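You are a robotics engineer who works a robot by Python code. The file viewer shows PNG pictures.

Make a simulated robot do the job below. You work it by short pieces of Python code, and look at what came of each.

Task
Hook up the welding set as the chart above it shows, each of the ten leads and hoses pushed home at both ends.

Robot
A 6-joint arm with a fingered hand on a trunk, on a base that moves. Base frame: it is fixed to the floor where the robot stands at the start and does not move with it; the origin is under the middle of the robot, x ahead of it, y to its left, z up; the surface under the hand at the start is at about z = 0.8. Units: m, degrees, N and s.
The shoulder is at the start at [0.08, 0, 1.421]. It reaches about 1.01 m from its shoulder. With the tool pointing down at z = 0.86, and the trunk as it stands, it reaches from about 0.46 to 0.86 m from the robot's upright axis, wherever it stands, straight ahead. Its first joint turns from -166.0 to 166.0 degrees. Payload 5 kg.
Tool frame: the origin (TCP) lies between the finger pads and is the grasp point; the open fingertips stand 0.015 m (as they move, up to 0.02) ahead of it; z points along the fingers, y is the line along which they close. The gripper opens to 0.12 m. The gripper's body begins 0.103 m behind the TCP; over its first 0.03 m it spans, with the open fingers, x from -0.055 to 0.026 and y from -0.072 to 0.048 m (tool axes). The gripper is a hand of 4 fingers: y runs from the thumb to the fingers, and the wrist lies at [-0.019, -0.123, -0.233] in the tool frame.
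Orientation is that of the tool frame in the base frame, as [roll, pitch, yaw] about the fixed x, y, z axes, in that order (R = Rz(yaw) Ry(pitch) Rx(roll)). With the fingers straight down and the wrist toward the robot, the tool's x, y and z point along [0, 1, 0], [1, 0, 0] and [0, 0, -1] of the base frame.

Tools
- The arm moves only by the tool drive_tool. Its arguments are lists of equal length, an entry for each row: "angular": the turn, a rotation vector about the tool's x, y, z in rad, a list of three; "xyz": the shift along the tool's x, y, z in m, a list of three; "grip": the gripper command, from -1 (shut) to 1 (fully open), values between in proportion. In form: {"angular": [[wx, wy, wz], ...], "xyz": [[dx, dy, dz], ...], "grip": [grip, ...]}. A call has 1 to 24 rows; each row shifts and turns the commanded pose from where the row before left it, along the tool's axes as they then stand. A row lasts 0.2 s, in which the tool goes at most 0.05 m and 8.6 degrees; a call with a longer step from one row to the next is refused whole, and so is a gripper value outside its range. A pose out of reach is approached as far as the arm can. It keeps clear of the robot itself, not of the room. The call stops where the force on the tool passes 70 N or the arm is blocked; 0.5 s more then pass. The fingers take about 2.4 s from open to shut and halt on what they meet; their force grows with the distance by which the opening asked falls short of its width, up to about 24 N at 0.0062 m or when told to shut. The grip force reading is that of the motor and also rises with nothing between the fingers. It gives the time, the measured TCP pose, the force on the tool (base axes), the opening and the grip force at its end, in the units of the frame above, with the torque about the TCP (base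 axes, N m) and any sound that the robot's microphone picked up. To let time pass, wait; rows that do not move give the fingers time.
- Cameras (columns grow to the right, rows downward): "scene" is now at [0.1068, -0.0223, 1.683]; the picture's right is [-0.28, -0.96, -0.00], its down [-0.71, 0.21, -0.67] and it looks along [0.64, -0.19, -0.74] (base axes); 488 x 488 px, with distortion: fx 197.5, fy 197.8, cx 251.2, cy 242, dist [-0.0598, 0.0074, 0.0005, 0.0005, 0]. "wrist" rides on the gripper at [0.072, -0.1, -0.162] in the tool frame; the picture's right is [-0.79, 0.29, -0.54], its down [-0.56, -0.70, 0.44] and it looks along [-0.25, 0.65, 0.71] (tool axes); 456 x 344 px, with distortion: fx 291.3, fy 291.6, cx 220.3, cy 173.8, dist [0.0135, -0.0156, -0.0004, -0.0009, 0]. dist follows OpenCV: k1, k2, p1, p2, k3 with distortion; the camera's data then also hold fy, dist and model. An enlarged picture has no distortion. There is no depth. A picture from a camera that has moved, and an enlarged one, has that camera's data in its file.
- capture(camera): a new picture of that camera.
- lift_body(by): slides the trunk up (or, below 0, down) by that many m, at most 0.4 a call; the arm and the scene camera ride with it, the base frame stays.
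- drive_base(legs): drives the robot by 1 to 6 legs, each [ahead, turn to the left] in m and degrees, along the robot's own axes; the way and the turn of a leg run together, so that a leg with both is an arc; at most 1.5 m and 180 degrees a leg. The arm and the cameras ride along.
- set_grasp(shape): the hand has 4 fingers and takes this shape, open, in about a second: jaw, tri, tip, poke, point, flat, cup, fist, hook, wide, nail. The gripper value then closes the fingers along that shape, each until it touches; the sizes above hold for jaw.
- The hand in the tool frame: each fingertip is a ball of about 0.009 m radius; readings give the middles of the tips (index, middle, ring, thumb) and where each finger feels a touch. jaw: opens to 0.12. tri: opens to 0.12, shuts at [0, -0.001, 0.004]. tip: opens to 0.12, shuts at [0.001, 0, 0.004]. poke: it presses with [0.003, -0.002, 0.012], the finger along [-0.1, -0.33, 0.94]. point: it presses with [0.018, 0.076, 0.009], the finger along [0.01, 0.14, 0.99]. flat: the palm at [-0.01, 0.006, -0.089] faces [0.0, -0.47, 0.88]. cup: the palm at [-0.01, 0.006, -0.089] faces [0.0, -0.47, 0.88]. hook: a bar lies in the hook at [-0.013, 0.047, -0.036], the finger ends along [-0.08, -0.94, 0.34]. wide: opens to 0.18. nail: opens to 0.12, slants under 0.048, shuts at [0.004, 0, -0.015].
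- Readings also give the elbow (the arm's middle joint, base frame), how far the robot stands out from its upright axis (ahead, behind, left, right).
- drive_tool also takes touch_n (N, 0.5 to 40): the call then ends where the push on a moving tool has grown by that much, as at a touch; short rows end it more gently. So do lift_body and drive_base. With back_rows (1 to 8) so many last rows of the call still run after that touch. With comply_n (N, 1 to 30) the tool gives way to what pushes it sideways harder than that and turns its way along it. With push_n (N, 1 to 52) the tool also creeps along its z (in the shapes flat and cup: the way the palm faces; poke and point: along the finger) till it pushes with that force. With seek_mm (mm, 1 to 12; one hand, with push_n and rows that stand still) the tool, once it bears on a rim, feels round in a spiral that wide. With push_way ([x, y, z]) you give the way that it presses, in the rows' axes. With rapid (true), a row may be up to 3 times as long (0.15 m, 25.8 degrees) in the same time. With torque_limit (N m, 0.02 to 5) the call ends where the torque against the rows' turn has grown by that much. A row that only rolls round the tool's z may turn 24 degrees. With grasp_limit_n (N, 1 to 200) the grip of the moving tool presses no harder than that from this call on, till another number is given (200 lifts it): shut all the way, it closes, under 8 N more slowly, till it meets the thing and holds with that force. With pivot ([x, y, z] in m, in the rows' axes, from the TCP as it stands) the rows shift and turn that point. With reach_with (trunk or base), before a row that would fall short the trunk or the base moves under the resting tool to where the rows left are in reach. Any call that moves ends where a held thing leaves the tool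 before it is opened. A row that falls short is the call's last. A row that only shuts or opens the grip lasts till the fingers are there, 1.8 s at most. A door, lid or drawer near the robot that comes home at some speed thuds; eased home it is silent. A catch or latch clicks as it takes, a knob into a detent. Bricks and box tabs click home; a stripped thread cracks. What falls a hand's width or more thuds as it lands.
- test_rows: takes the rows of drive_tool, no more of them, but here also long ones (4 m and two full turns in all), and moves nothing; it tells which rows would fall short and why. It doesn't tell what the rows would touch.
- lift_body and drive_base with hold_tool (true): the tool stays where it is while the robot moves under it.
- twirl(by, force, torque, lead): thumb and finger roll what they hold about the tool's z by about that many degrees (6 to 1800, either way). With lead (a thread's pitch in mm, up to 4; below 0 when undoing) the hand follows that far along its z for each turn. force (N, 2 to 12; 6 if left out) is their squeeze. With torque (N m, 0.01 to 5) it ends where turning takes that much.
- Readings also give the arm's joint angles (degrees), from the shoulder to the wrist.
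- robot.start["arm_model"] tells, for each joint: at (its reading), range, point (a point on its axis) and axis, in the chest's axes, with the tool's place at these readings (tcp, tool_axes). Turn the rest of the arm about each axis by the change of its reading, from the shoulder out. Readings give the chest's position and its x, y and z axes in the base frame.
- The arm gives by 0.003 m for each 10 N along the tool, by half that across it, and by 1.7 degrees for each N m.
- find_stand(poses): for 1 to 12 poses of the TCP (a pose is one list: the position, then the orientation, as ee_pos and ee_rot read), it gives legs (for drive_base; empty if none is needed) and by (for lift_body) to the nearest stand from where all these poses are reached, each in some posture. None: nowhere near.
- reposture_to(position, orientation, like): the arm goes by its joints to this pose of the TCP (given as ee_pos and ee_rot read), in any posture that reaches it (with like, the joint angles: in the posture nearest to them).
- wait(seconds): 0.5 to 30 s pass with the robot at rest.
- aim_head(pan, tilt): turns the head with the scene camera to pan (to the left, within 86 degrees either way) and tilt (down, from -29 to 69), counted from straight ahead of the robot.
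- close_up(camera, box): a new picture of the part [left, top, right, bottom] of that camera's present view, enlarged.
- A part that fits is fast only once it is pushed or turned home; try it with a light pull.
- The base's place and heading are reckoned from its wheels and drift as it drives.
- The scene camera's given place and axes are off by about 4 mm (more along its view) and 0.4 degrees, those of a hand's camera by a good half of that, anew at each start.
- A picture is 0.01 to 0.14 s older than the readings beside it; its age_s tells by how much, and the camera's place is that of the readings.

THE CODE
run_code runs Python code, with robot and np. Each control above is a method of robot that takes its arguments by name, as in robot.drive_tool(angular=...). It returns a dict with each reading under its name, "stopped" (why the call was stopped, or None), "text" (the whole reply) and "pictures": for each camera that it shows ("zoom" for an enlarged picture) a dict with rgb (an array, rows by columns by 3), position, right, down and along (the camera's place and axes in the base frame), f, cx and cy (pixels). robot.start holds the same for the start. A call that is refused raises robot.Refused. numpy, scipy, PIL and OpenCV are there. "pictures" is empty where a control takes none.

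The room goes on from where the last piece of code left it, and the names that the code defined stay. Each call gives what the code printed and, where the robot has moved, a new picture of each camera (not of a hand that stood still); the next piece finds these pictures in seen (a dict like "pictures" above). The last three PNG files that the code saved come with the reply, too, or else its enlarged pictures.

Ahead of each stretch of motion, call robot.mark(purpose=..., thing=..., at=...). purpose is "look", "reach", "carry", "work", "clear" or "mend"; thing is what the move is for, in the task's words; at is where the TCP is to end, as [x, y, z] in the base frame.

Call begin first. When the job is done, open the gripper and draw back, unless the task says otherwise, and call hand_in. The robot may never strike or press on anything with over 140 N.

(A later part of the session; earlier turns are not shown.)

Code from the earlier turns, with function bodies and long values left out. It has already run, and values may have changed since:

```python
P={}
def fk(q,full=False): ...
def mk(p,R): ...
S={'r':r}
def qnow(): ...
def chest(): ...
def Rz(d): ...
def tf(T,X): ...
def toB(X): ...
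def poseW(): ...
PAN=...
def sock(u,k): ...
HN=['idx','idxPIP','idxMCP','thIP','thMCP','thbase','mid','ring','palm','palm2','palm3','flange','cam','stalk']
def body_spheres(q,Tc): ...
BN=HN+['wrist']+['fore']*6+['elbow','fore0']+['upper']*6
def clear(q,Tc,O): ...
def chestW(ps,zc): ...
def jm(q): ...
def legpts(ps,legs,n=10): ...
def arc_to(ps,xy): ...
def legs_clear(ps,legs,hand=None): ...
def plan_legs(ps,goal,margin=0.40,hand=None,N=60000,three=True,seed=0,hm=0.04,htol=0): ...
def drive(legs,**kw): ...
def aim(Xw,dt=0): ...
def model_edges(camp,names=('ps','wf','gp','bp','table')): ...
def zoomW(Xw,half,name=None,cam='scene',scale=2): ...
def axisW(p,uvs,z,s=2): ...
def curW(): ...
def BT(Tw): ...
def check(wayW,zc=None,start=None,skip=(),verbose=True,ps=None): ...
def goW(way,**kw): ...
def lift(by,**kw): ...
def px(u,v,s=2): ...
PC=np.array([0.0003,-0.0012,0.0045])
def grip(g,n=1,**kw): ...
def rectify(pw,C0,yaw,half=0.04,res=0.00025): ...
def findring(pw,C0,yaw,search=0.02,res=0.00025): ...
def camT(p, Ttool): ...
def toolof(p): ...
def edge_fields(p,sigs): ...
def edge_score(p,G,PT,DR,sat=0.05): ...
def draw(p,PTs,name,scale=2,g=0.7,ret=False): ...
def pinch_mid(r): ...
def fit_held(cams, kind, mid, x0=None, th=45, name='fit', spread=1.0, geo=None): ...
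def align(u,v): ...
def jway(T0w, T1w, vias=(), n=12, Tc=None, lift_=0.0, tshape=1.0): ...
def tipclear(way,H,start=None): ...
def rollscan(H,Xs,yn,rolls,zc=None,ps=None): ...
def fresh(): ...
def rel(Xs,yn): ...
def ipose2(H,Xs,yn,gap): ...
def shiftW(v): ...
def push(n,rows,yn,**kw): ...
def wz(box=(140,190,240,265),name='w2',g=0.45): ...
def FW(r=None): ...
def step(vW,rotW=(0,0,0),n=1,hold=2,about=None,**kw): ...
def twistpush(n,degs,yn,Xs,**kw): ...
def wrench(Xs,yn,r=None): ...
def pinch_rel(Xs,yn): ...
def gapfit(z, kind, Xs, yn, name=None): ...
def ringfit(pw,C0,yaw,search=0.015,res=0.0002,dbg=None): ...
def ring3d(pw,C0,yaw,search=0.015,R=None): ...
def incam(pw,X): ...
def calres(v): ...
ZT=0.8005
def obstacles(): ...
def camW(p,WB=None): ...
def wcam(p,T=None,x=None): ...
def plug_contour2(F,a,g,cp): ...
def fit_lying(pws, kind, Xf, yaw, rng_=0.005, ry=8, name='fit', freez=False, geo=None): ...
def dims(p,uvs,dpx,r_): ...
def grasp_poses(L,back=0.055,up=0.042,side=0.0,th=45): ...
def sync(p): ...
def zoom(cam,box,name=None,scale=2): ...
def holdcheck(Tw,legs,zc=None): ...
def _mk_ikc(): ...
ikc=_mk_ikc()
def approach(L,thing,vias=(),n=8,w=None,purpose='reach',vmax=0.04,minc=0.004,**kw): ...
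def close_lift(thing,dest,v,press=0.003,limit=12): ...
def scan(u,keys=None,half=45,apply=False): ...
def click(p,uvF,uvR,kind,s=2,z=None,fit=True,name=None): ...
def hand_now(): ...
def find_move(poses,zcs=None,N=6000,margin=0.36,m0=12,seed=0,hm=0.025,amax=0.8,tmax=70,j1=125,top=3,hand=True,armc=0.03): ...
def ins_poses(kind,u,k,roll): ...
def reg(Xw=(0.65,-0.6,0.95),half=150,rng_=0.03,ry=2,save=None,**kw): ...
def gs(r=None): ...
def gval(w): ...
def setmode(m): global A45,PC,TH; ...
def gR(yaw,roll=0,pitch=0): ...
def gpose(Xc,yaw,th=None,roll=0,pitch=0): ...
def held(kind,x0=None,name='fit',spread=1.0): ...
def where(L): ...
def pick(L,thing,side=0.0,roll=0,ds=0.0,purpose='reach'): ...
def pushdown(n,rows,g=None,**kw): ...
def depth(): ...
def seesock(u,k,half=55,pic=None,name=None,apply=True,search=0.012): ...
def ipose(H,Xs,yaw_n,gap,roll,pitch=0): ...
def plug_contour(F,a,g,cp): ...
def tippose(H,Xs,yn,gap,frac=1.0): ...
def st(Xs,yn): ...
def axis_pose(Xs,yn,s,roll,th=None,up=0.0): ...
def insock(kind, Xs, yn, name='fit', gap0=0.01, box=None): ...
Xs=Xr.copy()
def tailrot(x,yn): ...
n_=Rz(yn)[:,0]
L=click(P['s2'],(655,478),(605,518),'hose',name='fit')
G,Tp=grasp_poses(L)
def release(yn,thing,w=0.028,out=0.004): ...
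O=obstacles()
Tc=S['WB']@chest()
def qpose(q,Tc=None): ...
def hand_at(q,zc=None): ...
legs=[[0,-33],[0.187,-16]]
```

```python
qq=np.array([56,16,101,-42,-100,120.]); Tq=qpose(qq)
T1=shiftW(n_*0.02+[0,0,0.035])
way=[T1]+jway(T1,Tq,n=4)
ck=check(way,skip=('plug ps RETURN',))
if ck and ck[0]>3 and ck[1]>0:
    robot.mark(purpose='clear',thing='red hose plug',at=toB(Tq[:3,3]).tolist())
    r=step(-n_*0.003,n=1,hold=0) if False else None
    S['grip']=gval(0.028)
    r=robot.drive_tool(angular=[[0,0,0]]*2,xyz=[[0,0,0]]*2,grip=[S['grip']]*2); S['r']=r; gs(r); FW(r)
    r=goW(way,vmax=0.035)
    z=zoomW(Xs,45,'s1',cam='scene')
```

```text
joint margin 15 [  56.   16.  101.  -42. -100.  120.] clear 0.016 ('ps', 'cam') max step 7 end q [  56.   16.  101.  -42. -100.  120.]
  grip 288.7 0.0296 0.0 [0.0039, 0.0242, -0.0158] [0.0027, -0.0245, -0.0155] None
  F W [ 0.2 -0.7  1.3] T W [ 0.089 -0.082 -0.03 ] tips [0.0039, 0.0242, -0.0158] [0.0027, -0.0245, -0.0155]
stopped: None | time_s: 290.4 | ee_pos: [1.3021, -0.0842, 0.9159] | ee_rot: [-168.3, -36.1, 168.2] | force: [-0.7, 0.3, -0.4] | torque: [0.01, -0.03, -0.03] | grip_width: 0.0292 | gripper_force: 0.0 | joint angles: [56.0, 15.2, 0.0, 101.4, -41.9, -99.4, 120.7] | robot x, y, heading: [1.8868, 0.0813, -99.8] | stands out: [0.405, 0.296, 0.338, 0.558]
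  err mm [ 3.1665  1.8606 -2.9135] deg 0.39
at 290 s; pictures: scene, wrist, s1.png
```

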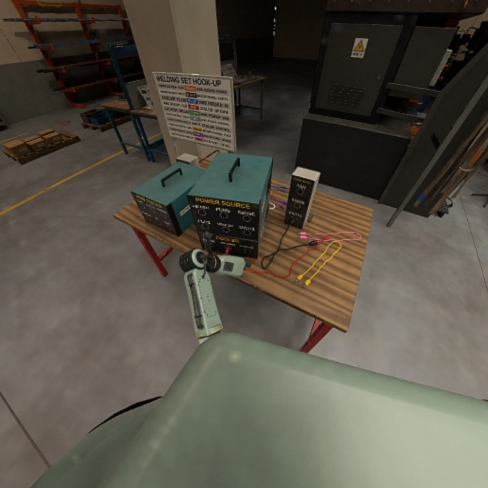

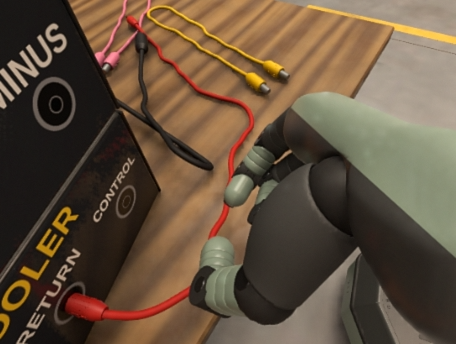

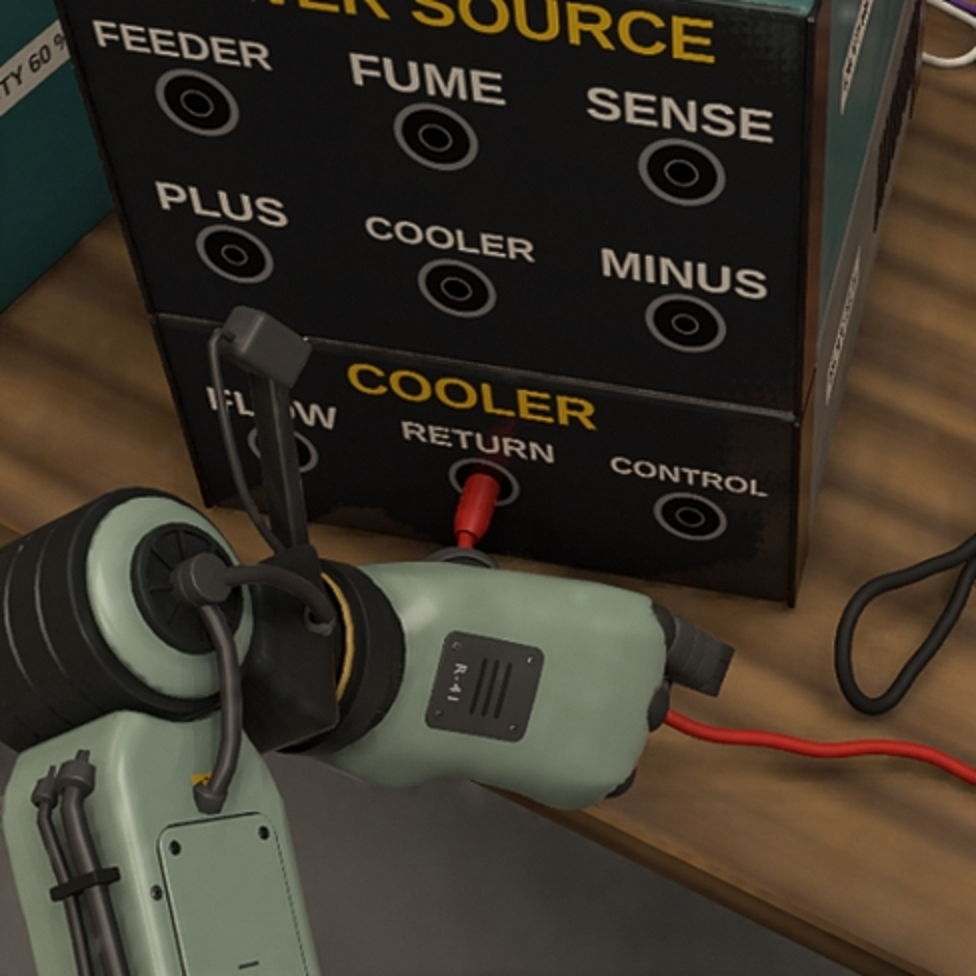

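```python
print(legs_clear(poseW(),legs,hand_now()))
robot.mark(purpose='reach',thing='red hose, second plug',at=toB(G[:3,3]).tolist())
r=drive(legs)
r=aim([0.55,-0.4,0.9])
x_=reg((0.62,-0.5,0.95),half=120,save='reg')
z=zoomW(L['F'],30,'s2',cam='scene')
```

```text
(np.float64(0.3744508755000124), np.float64(0.05881584707259088))
stopped: None | time_s: 294.0 | ee_pos: [1.2392, 0.2965, 0.9147] | force: [0.4, -0.3, 0.2] | robot x, y, heading: [1.7429, -0.0392, -149.2]
  W [   1.276    -0.3117 -126.5202]
register [-0.0015 -0.0065  0.0884] score 0.631
  at [   1.2745   -0.3179 -126.4318]
at 295 s; pictures: scene, wrist, reg.png, s2.png
```

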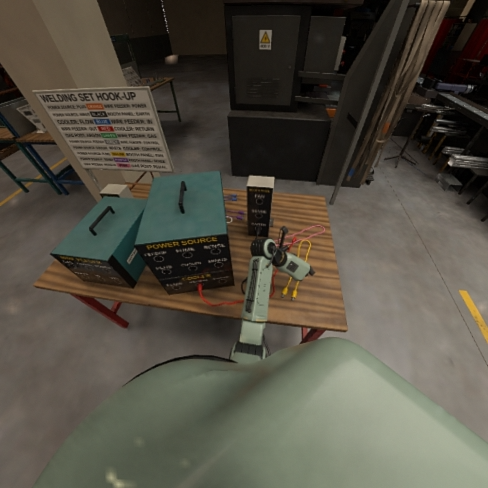

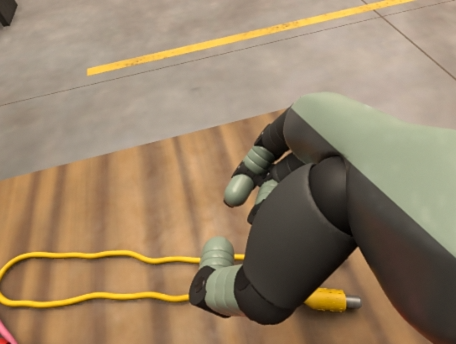

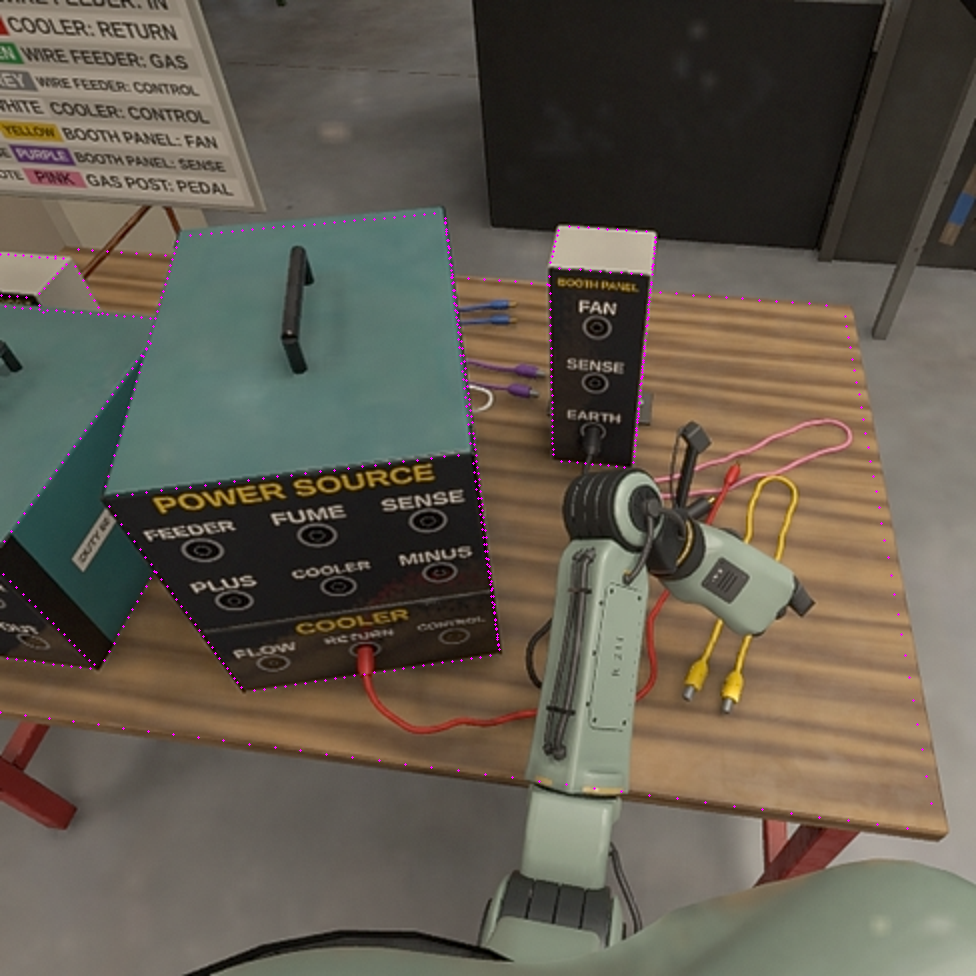

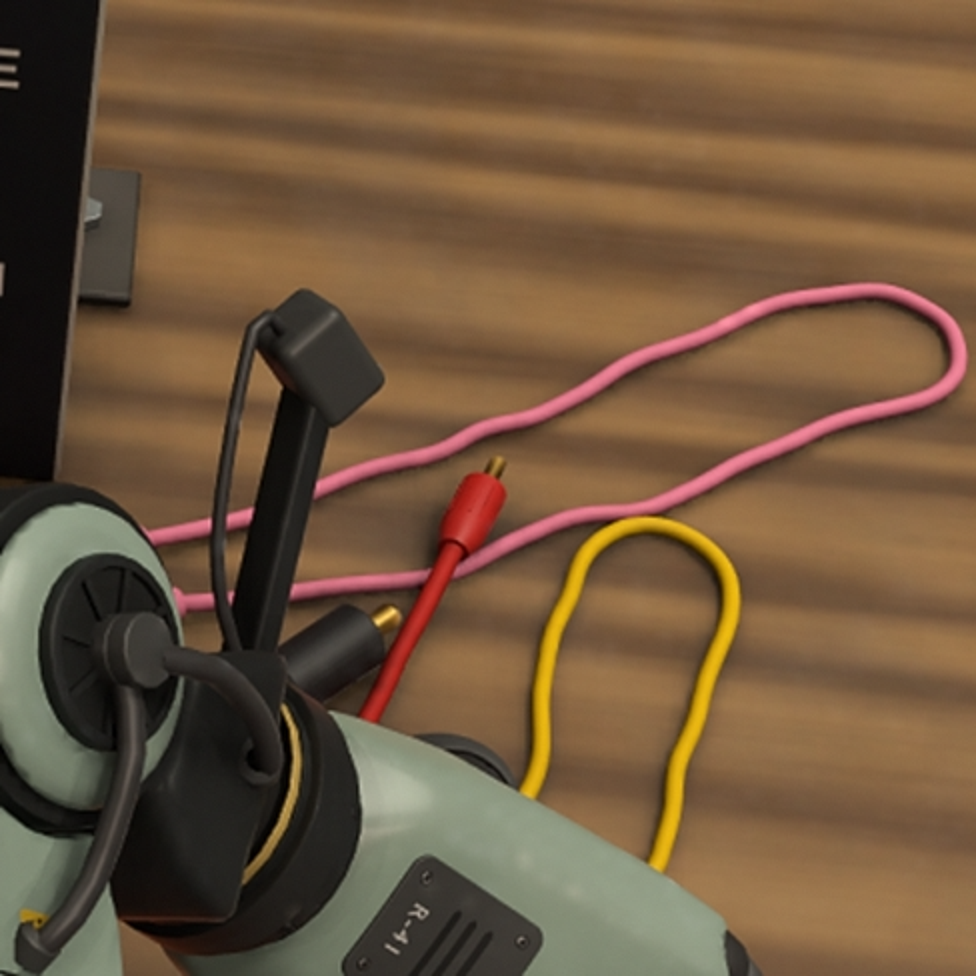

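```python
L=click(P['s2'],(488,482),(465,535),'hose',name='fit')
pk=np.array(axisW(P['s2'],[(430,577),(470,565),(510,541),(550,522),(590,514),(400,460),(450,445),(490,427),(530,418)],ZT+0.003,s=2))
print((Rz(-L['yaw'])@(pk-L['F']).T).T.round(4))
G,Tp=grasp_poses(L,back=0.04,up=0.045); dz=0.183
Th=Tp.copy(); Th[2,3]+=dz
way=jway(curW(),Th,n=8); ck=check(way)
for f in (0.25,0.5,0.75,1):
    T=Th.copy(); T[2,3]-=dz*f; check([T],zc=S['r']['chest position'][2]-dz*f,start=T)
check([G],zc=S['r']['chest position'][2]-dz,start=Tp)
```

```text
lying F [ 0.4259 -0.1996  0.8085] yaw 159.6 shift [ 3.2 -1.5 -2.5] score 0.59
[[-0.0425  0.0034 -0.005 ]
 [-0.031  -0.0069 -0.005 ]
 [-0.0143 -0.0155 -0.005 ]
 [ 0.0004 -0.0249 -0.005 ]
 [ 0.0104 -0.0361 -0.005 ]
 [ 0.0036  0.0315 -0.005 ]
 [ 0.0186  0.0182 -0.005 ]
 [ 0.0335  0.0086 -0.005 ]
 [ 0.0442 -0.0027 -0.005 ]]
joint margin 15 [  56.   19.   98.  -42. -100.  119.] clear 0.052 ('ps', 'wrist') max step 5 end q [ 54.  49.  61. -45. -93. 112.]
joint margin 22 [ 54.  49.  61. -45. -93. 112.] clear 0.027 ('bp', 'cam') max step 0 end q [ 54.  49.  61. -45. -93. 112.]
joint margin 22 [ 54.  49.  61. -45. -93. 112.] clear 0.017 ('bp', 'cam') max step 0 end q [ 54.  49.  61. -45. -93. 112.]
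joint margin 22 [ 54.  49.  61. -45. -93. 112.] clear 0.017 ('bp', 'cam') max step 0 end q [ 54.  49.  61. -45. -93. 112.]
joint margin 22 [ 54.  49.  61. -45. -93. 112.] clear 0.017 ('bp', 'cam') max step 0 end q [ 54.  49.  61. -45. -93. 112.]
joint margin 23 [ 55.  57.  37. -46. -81. 122.] clear 0.003 ('table', 'idx') max step 7 end q [ 55.  57.  37. -46. -81. 122.]
at 295 s; pictures: fit.png
```

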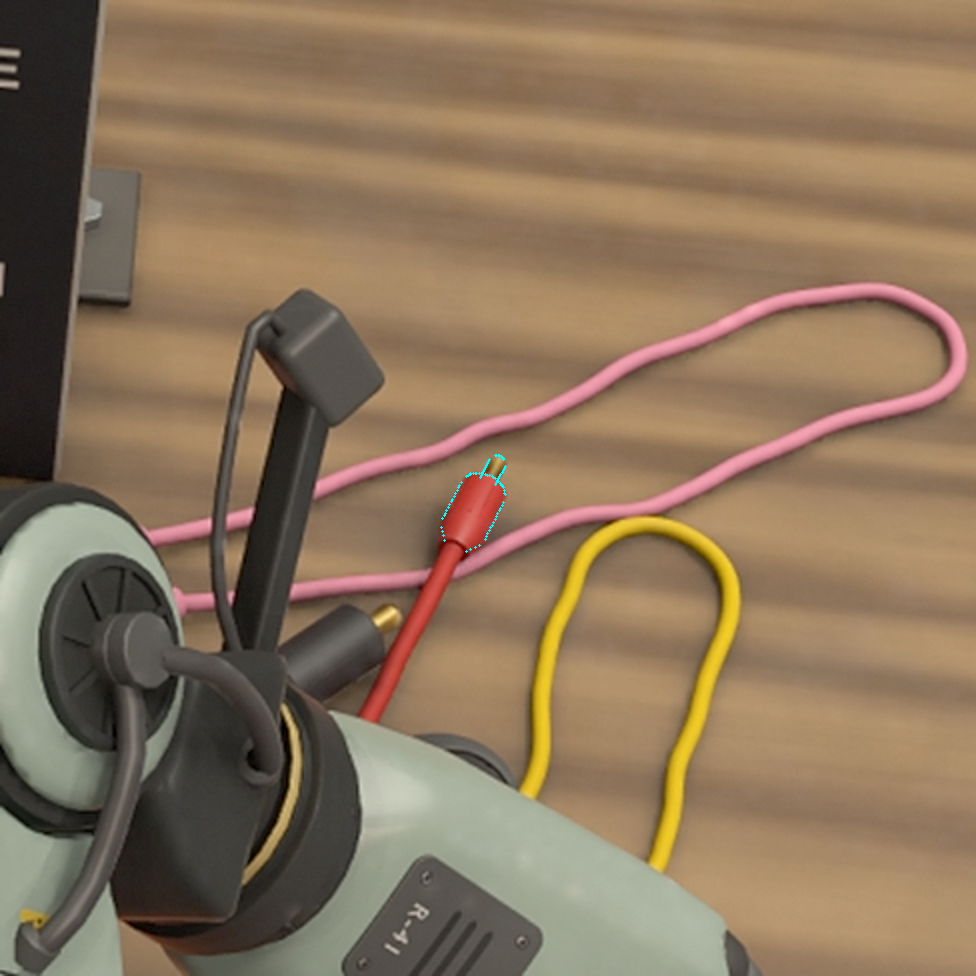

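```python
r=goW(way,grip=gval(0.012))
r=lift(-dz)
z=zoomW(L['F']-L['a']*0.005,60,'w1',cam='wrist',scale=0)
L2=fit_lying([camW(z)],'hose',L['F'],L['yaw'],rng_=0.008,ry=8)
gs()
```

```text
stopped: None | time_s: 297.1 | ee_pos: [1.0458, 0.3643, 1.0279] | ee_rot: [179.7, -32.2, 136.8] | force: [-0.4, -0.3, 0.2] | torque: [0.03, 0.0, 0.01] | grip_width: 0.0115 | gripper_force: 0.0 | joint angles: [54.0, 48.7, 0.0, 61.3, -45.7, -93.1, 111.6] | robot x, y, heading: [1.743, -0.0391, -149.2] | stands out: [0.537, 0.296, 0.338, 0.723]
  err mm [ 2.4324 -0.616   3.6129] deg 0.37
stopped: None | time_s: 299.9 | ee_pos: [1.0454, 0.3653, 0.8453] | chest position: [1.743, -0.0403, 1.1951]
lying F [ 0.4292 -0.1995  0.8085] yaw 159.2 shift [ 3.2  0.1 -0.4] score 0.79
  grip 299.9 0.0115 0.0 [0.0049, 0.0155, -0.0135] [0.0021, -0.017, -0.016] None
at 300 s; pictures: scene, wrist, fit.png
```

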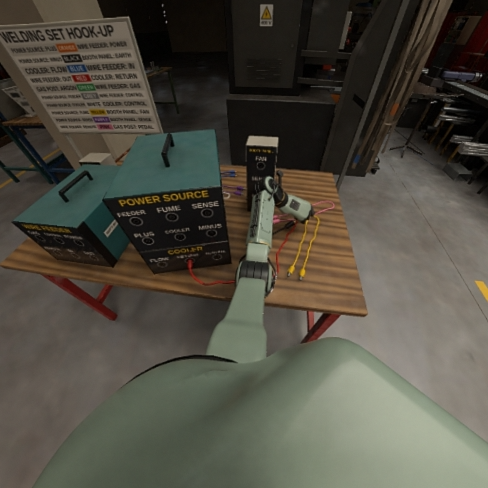

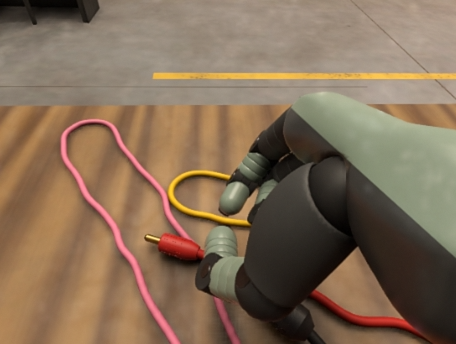

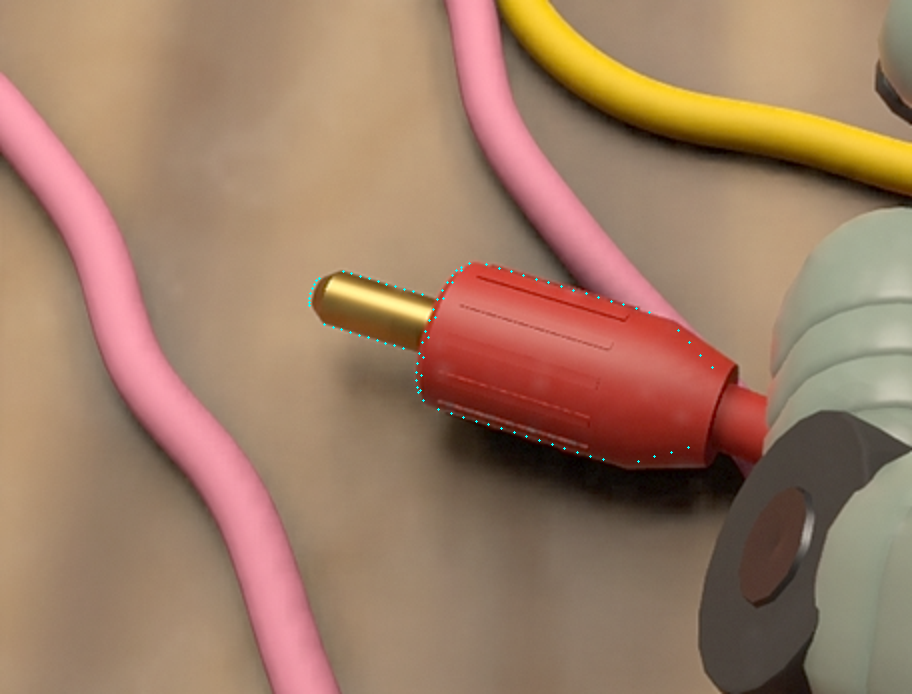

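```python
near=np.array(axisW(P['w1'],[(472,10),(488,100),(520,175),(590,255),(660,320)],ZT+0.003,s=2)); far=np.array(axisW(P['w1'],[(20,130),(100,240),(130,350),(200,440),(255,530),(295,680)],ZT+0.003,s=2))
def inplug(L,X): return ((Rz(-L['yaw'])@(X-L['F']).T).T*1000)[:,:2]
a_,b_=inplug(L2,near),inplug(L2,far); print(a_.round(1)); print(b_.round(1))
def dpoly(p,Q):
    d=[]
    for A,B in zip(Q[:-1],Q[1:]):
        t=np.clip((p-A)@(B-A)/((B-A)@(B-A)),0,1); d.append(np.linalg.norm(p-A-t*(B-A)))
    return min(d)
for x0 in (4,6,8,10,12):
    print(x0,[(y0,round(dpoly(np.array([x0,y0-16.2]),a_),1),round(dpoly(np.array([x0,y0+16.2]),b_),1)) for y0 in (-2,-1,0,1,2)])
```

```text
[[ 17.5 -44.6]
 [ 10.  -32.6]
 [  2.1 -23.9]
 [ -9.8 -16.4]
 [-20.4 -11.1]]
[[ 60.7 -11.3]
 [ 44.   -0.9]
 [ 33.7  10.4]
 [ 21.2  17.6]
 [ 10.8  24.9]
 [ -0.3  37.8]]
4 [(-2, np.float64(5.9), np.float64(12.7)), (-1, np.float64(6.7), np.float64(11.9)), (0, np.float64(7.5), np.float64(11.1)), (1, np.float64(8.4), np.float64(10.3)), (2, np.float64(9.2), np.float64(9.6))]
6 [(-2, np.float64(6.9), np.float64(11.6)), (-1, np.float64(7.8), np.float64(10.7)), (0, np.float64(8.6), np.float64(9.9)), (1, np.float64(9.5), np.float64(9.1)), (2, np.float64(10.3), np.float64(8.3))]
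8 [(-2, np.float64(8.2), np.float64(10.4)), (-1, np.float64(8.9), np.float64(9.6)), (0, np.float64(9.7), np.float64(8.8)), (1, np.float64(10.5), np.float64(8.0)), (2, np.float64(11.4), np.float64(7.1))]
10 [(-2, np.float64(9.7), np.float64(9.3)), (-1, np.float64(10.4), np.float64(8.4)), (0, np.float64(11.0), np.float64(7.6)), (1, np.float64(11.8), np.float64(6.8)), (2, np.float64(12.5), np.float64(6.0))]
12 [(-2, np.float64(11.2), np.float64(8.1)), (-1, np.float64(11.8), np.float64(7.3)), (0, np.float64(12.5), np.float64(6.5)), (1, np.float64(13.2), np.float64(5.7)), (2, np.float64(13.9), np.float64(4.8))]
at 300 s; pictures: none, as the robot has not moved
```

```python
S['grip']=gval(0.008)
Gp=pick(L2,'red hose, second plug',side=0.0015,ds=-0.025)
z=zoomW(L2['F'],70,'w1',cam='wrist')
```

```text
down: None Pc err mm [2.  0.5 3.9] touch [None, [-0.0156, -0.0004, -0.0299], [-0.032, -0.0041, -0.0373], [-0.0034, -0.01, -0.0175]] [[0.0052, 0.0143, -0.0157], [-0.0121, -0.004, -0.0547], [-0.0326, -0.0074, -0.0651], [0.0027, -0.0154, -0.0163]]
at 302 s; pictures: scene, wrist, w1.png
```

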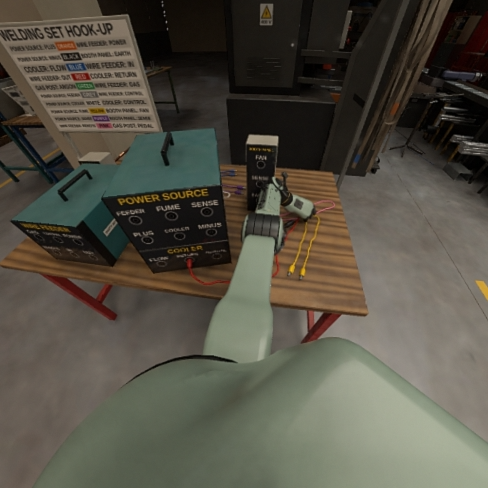

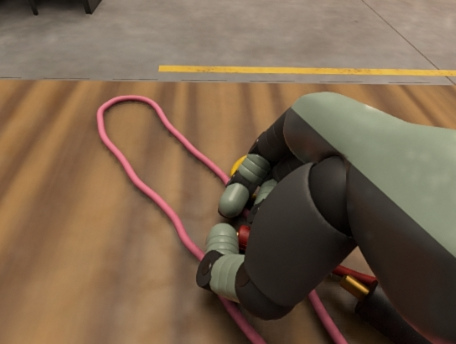

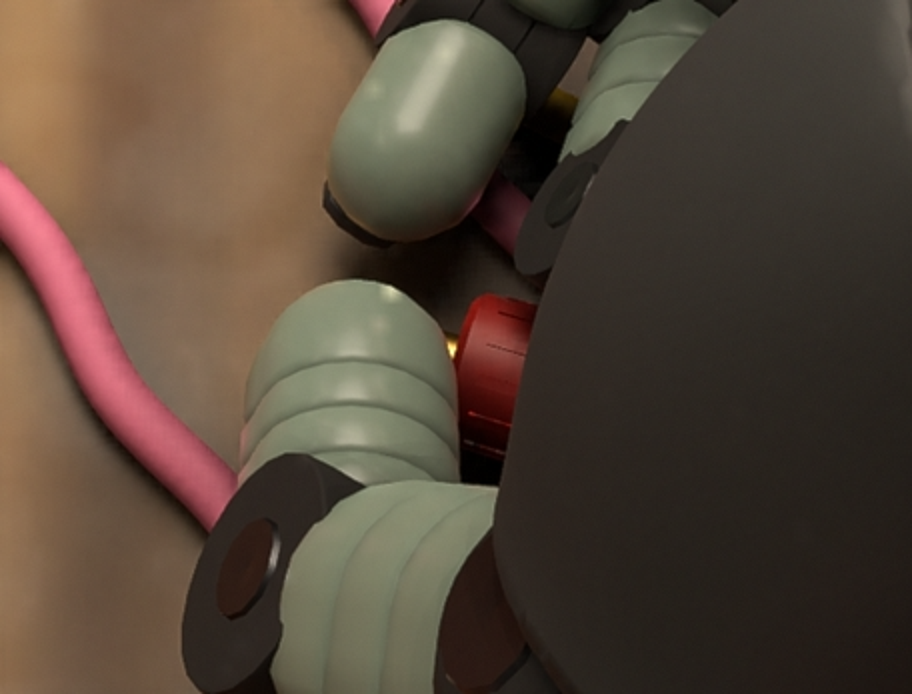

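```python
FW()
lf=Rz(L2['yaw'])[:,1]
robot.mark(purpose='work',thing='red hose, second plug (shift it clear of the pink lead)',at=toB(curW()[:3,3]+lf*0.022).tolist())
r=step(lf*0.022+[0,0,0.001]-L2['a']*0.002,[0,0,6],n=3,hold=0,about=PC)
gs()
robot.mark(purpose='reach',thing='red hose, second plug',at=toB(curW()[:3,3]-L2['a']*0.025).tolist())
r=goW([shiftW([0,0,0.015]),shiftW(np.array([0,0,0.035])-Rz(L2['yaw']+8)[:,0]*0.045)],grip=gval(0.026),vmax=0.02)
z=zoomW(L2['F']+lf*0.015,70,'w1',cam='wrist')
```

```text
F W [-1.  -0.5  1.9] T W [-0.045 -0.073  0.03 ] tips [0.0052, 0.0143, -0.0157] [0.0027, -0.0154, -0.0163]
   None 303.4 TCP W [ 0.4152 -0.2128  0.7992] {}
  F W [-0.2  0.7  1.4] T W [-0.04 -0.06  0.05] tips [0.0052, 0.0143, -0.0157] [0.0032, -0.0148, -0.0162]
  grip 303.4 0.0089 0.0 [0.0052, 0.0143, -0.0157] [0.0032, -0.0148, -0.0162] (None, [-0.0058, -0.01, -0.0183])
stopped: None | time_s: 304.9 | ee_pos: [1.026, 0.3635, 0.8345] | ee_rot: [-179.7, -31.5, 142.4] | force: [0.0, -1.1, 0.3] | torque: [0.02, -0.02, 0.06] | grip_width: 0.0271 | gripper_force: 0.0 | joint angles: [54.2, 48.9, 0.0, 59.8, -43.1, -88.6, 108.1] | robot x, y, heading: [1.743, -0.0391, -149.2] | stands out: [0.536, 0.296, 0.338, 0.737]
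  err mm [-1.9029 -0.6231  0.3   ] deg 0.22
at 305 s; pictures: scene, wrist, w1.png
```

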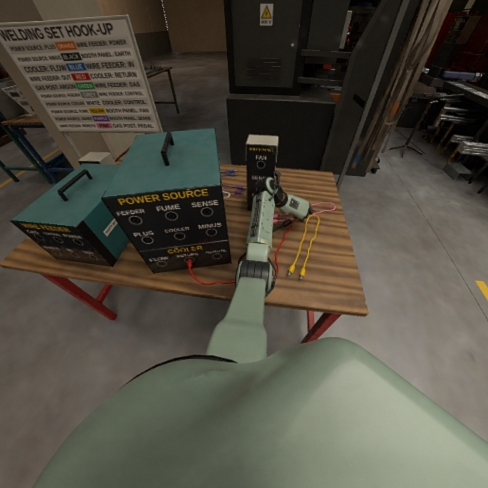

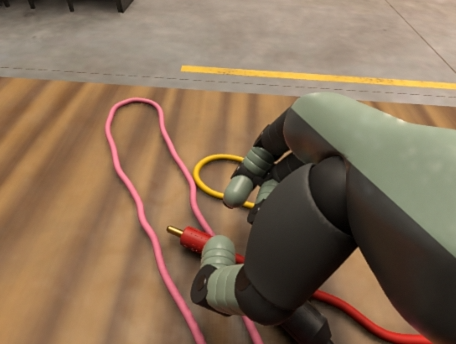

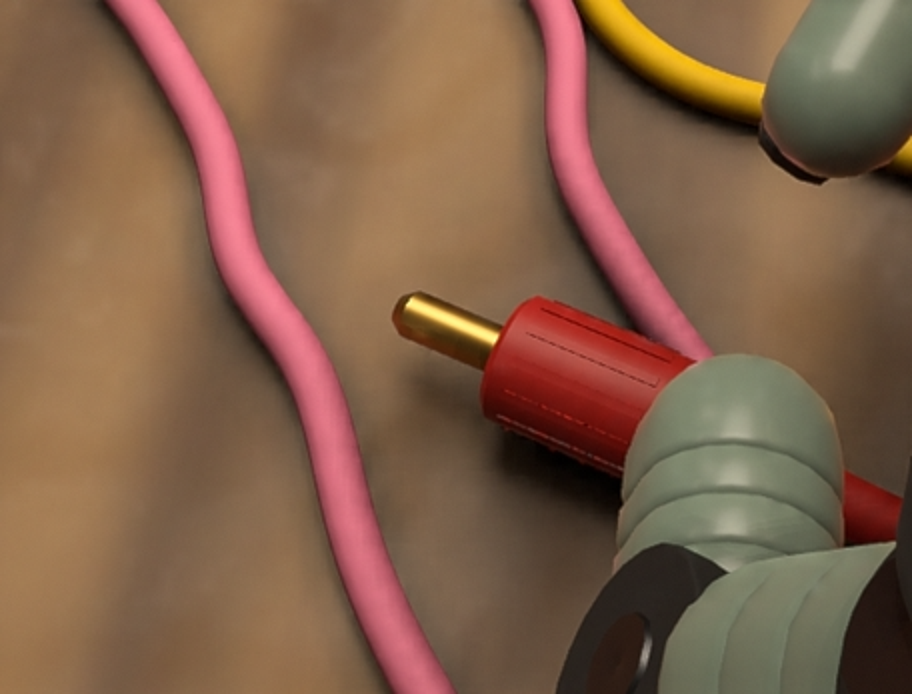

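```python
L3=fit_lying([camW(P['w1'])],'hose',L2['F'],L2['yaw'],rng_=0.012,ry=12)
near=np.array(axisW(P['w1'],[(555,10),(566,120),(585,195),(640,285),(690,350)],ZT+0.003,s=2)); far=np.array(axisW(P['w1'],[(190,75),(220,170),(245,275),(315,375),(345,500),(420,685)],ZT+0.003,s=2))
a_,b_=inplug(L3,near),inplug(L3,far); print(a_.round(1)); print(b_.round(1)); gs()
```

```text
lying F [ 0.4302 -0.2141  0.8085] yaw 158.2 shift [  1.1 -14.6  -1. ] score 0.74
[[ 22.7 -55.7]
 [ 12.1 -38.5]
 [  3.9 -28.4]
 [ -8.9 -18.9]
 [-18.9 -12.9]]
[[ 63.2 -22.6]
 [ 50.2 -10.7]
 [ 37.9   1.8]
 [ 22.   10.3]
 [  9.8  23.1]
 [ -9.4  38.5]]
  grip 304.9 0.0271 0.0 [0.0046, 0.023, -0.0149] [0.0034, -0.0236, -0.0164] None
at 305 s; pictures: fit.png
```

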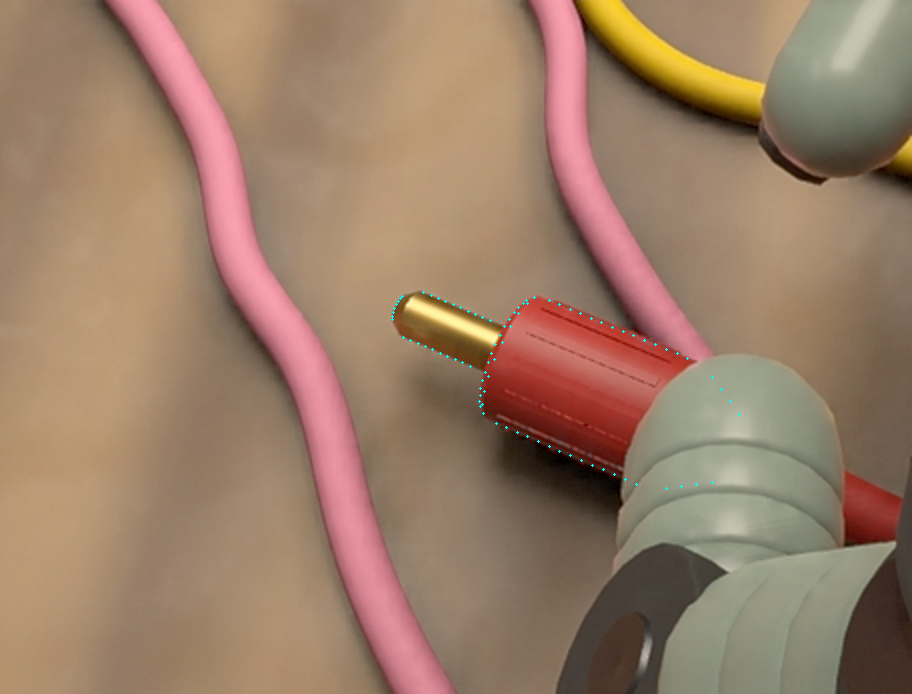

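```python
S['grip']=gval(0.035)
Gp=pick(L3,'red hose, second plug',side=0.002,ds=0.001)
z=zoomW(L3['F']-L3['a']*0.01,70,'w1',cam='wrist'); FW()
```

```text
down: stopped in row 4: th Pc err mm [1.2 0.6 0.6] touch None [[0.0027, 0.0281, -0.0142], [-0.0125, -0.0043, -0.0553], [-0.0326, -0.0074, -0.0651], [0.0031, -0.0297, -0.0156]]
  F W [-0.5 -0.3  1.8] T W [-0.068 -0.018  0.   ] tips [0.0027, 0.0281, -0.0142] [0.0031, -0.0297, -0.0156]
at 307 s; pictures: scene, wrist, w1.png
```

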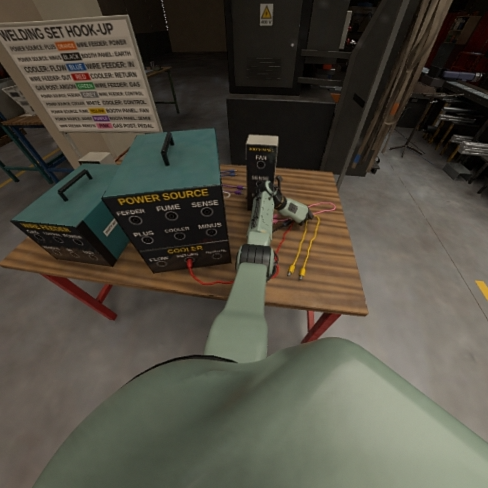

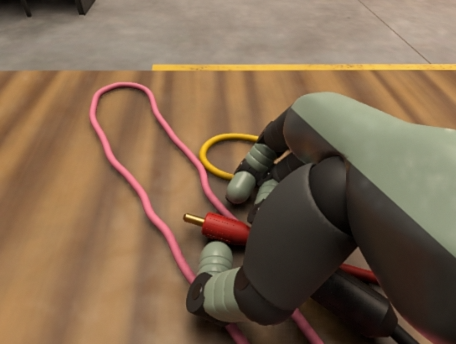

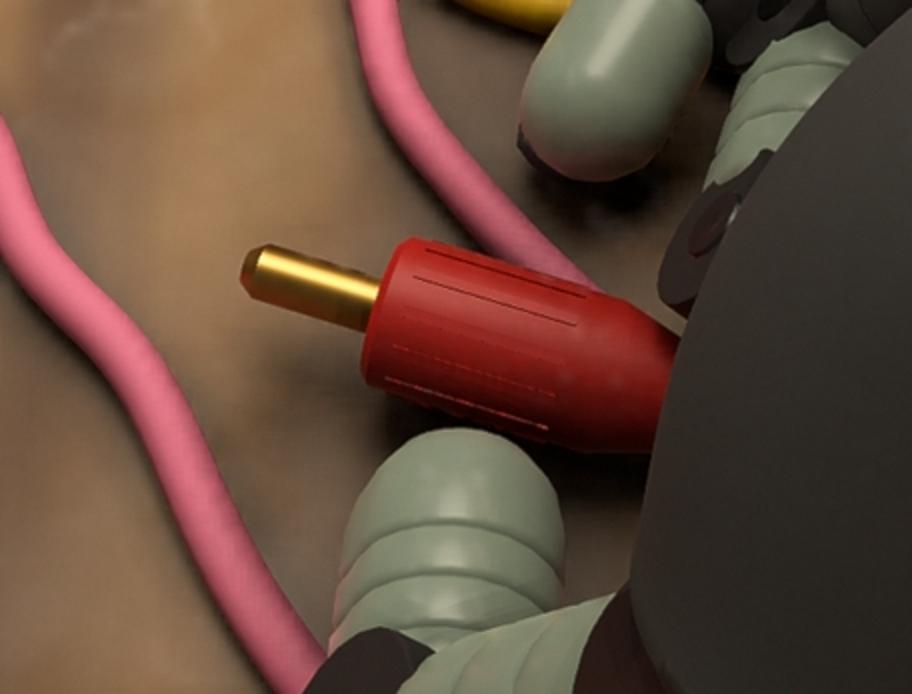

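```python
r=pushdown(3,3,g=-1,grasp_limit_n=5); gs()
z=zoomW(L3['F']-L3['a']*0.01,70,'w1',cam='wrist')
```

```text
None 308.9 Pc [ 0.4475 -0.2166  0.8135] [[0.0046, 0.0079, -0.0127], [-0.0125, -0.0043, -0.0553], [-0.0326, -0.0074, -0.0651], [0.0027, -0.0231, -0.0156]] [[0.0062, 0.0007, -0.0132], None, None, [0.0032, -0.0155, -0.0153]]
  F W [0.2 0.3 2.6] T W [-0.074 -0.031 -0.04 ] tips [0.0046, 0.0079, -0.0127] [0.0027, -0.0231, -0.0156]
  grip 308.9 0.0104 4.7 [0.0046, 0.0079, -0.0127] [0.0027, -0.0231, -0.0156] ([0.0062, 0.0007, -0.0132], [0.0032, -0.0155, -0.0153])
at 309 s; pictures: scene, wrist, w1.png
```

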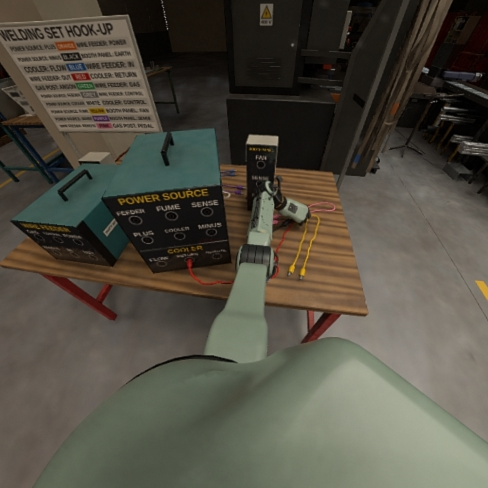

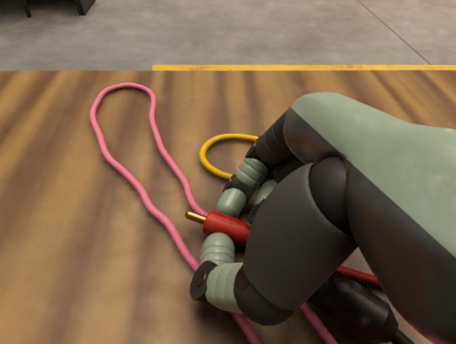

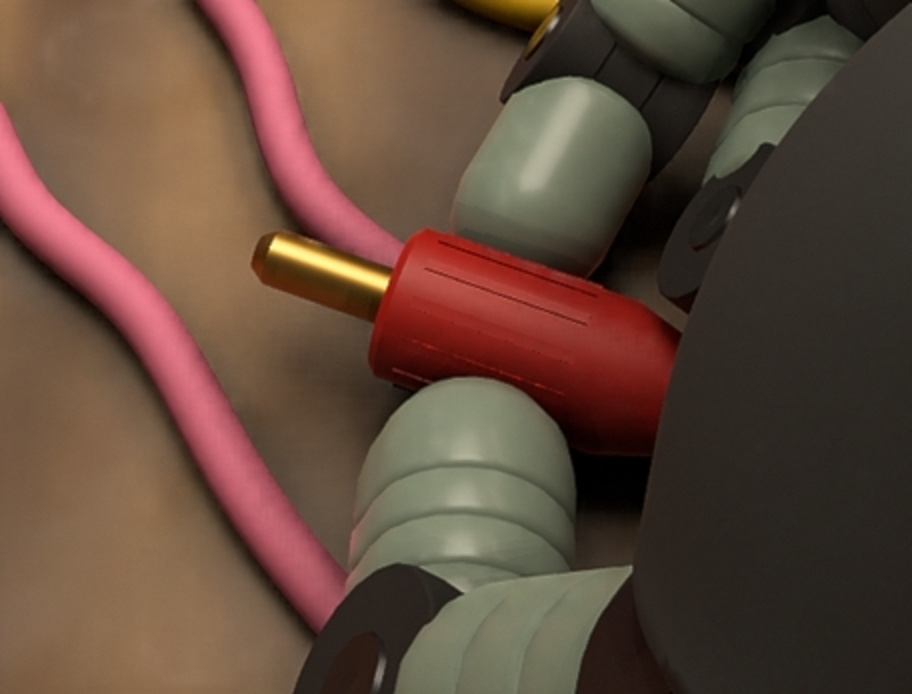

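```python
robot.mark(purpose='carry',thing='red hose, second plug',at=toB(sock('wf','OUT')+[0.03,0,0]).tolist())
r=step([0.012,0,0.04],n=5,hold=0); gs()
z=zoom('wrist',[100,120,340,301],'w2')
H=held('hose'); depth()
```

```text
None 310.8 TCP W [ 0.4551 -0.2158  0.8353] {}
  F W [-0.3 -0.  -1.4] T W [ 0.001  0.022 -0.01 ] tips [0.0054, 0.0096, -0.0132] [0.0032, -0.0207, -0.0161]
  grip 310.8 0.0063 4.9 [0.0054, 0.0096, -0.0132] [0.0032, -0.0207, -0.0161] ([0.0051, 0.0041, -0.0136], [0.003, -0.0121, -0.0163])
held [-0.1  0.1 12.4  0.9  1.3] score 0.77 tip [ 0.0281 -0.0036 -0.0008]
  axis above tip middles mm 1.2 -0.1
at 311 s; pictures: scene, wrist, w2.png, fit.png
```

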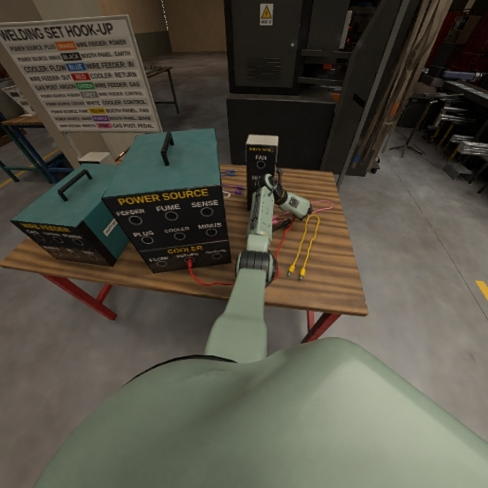

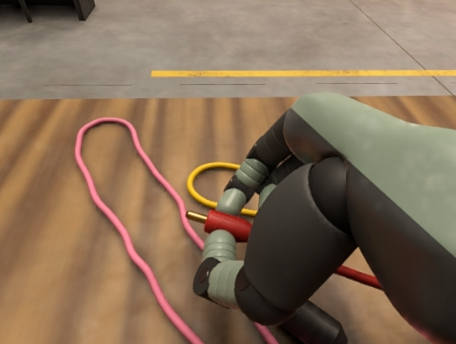

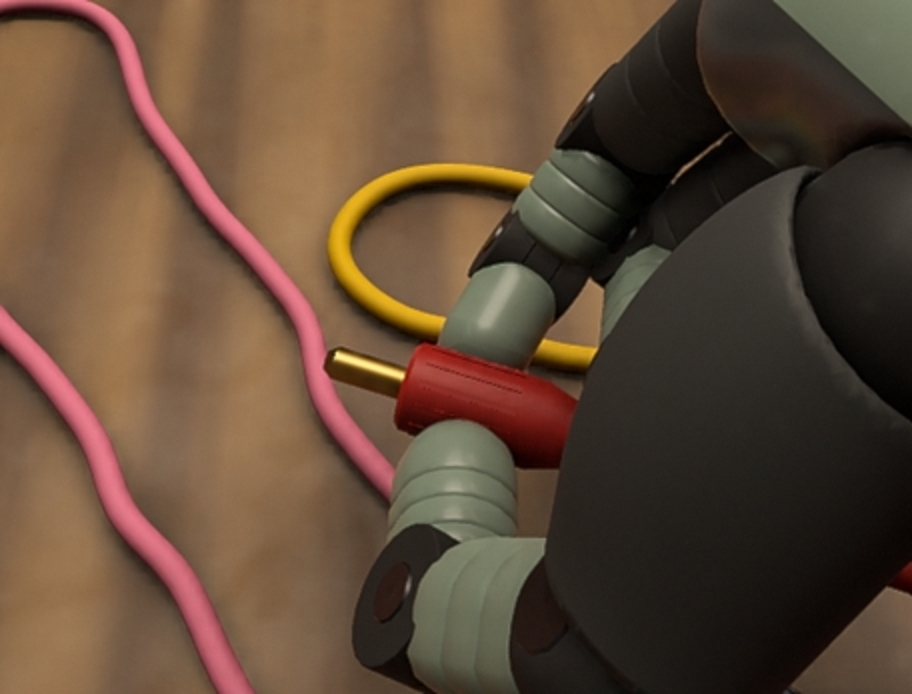

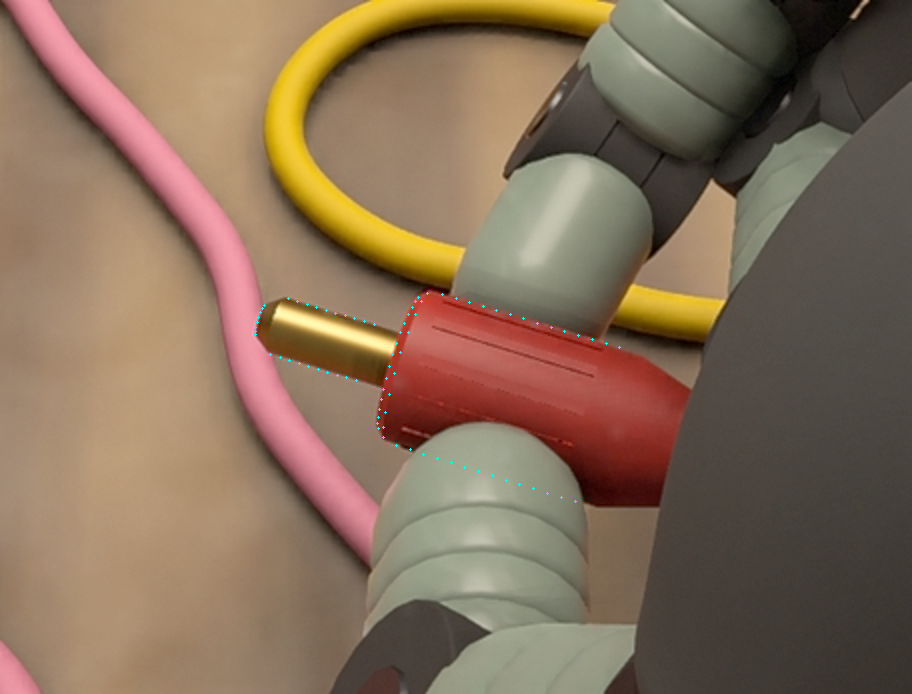

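```python
Xo=sock('wf','OUT'); print(Xo, PAN['wf'])
O=obstacles()
for ps in ([1.36,-0.65,-75],[1.42,-0.7,-70],[1.36,-0.75,-80],[1.45,-0.75,-65],[1.35,-0.55,-80]):
  for zc in (1.195,1.35):
    Tc=chestW(ps,zc); o=[]
    for roll in (0,15,30):
        qs=[ikc(np.linalg.inv(Tc)@ipose(H,Xo,0.2,g,roll)) for g in (0.03,-0.015)]
        o.append('--' if any(q is None for q in qs) else f"r{roll} {qs[1].round(0)} m{min(jm(q) for q in qs):.0f} c{min(clear(q,Tc,O)[3][:,len(HN):].min() for q in qs):.3f}")
    print(ps,zc,*o)
```

```text
[ 0.8355 -1.0082  0.8581] {'o': array([ 0.8358, -1.0934,  0.8005]), 'yaw': 0.2}
[1.36, -0.65, -75] 1.195 r0 [  60.   34.   90.  -55. -119.  114.] m-8 c0.077 r15 [  64.   31.   99.  -41. -119.  120.] m-8 c0.080 r30 [  69.   28.  107.  -26. -118.  127.] m-7 c0.082
[1.36, -0.65, -75] 1.35 r0 [  60.   27.   74.  -48. -105.  133.] m6 c0.077 r15 [  64.   23.   85.  -36. -101.  135.] m10 c0.080 r30 [ 69.  19.  94. -23. -97. 137.] m15 c0.082
[1.42, -0.7, -70] 1.195 r0 [  73.   36.   85.  -52. -112.  112.] m-1 c0.077 r15 [  77.   34.   94.  -37. -113.  116.] m-2 c0.080 r30 [  82.   32.  100.  -22. -112.  122.] m-2 c0.082
[1.42, -0.7, -70] 1.35 r0 [ 73.  30.  68. -47. -97. 129.] m13 c0.077 r15 [ 77.  26.  79. -34. -95. 129.] m16 c0.080 r30 [ 82.  23.  87. -20. -92. 130.] m20 c0.082
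[1.36, -0.75, -80] 1.195 r0 [  63.   25.  105.  -55. -118.  104.] m-6 c0.077 r15 [  68.   24.  112.  -40. -119.  110.] m-8 c0.080 r30 [  74.   22.  118.  -23. -119.  117.] m-8 c0.082
[1.36, -0.75, -80] 1.35 r0 [  63.   17.   90.  -48. -103.  123.] m8 c0.077 r15 [  68.   14.   99.  -35. -100.  125.] m12 c0.080 r30 [ 74.  11. 105. -20. -96. 127.] m16 c0.082
[1.45, -0.75, -65] 1.195 r0 [  84.   37.   84.  -50. -108.  109.] m3 c0.077 r15 [  88.   35.   92.  -35. -109.  113.] m1 c0.079 r30 [  93.   33.   97.  -19. -109.  118.] m1 c0.082
[1.45, -0.75, -65] 1.35 r0 [ 84.  31.  67. -47. -93. 126.] m18 c0.077 r15 [ 88.  28.  77. -33. -91. 125.] m20 c0.080 r30 [ 93.  25.  84. -18. -89. 125.] m23 c0.082
[1.35, -0.55, -80] 1.195 r0 [  48.   42.   74.  -53. -120.  126.] m-9 c0.077 r15 [  51.   38.   85.  -41. -119.  130.] m-8 c0.080 r30 [  54.   34.   95.  -28. -116.  137.] m-5 c0.082
[1.35, -0.55, -80] 1.35 r0 [  48.   39.   54.  -46. -104.  145.] m5 c0.077 r15 [  51.   32.   70.  -36. -102.  145.] m9 c0.080 r30 [ 54.  26.  82. -25. -97. 147.] m15 c0.082
at 311 s; pictures: none, as the robot has not moved
```

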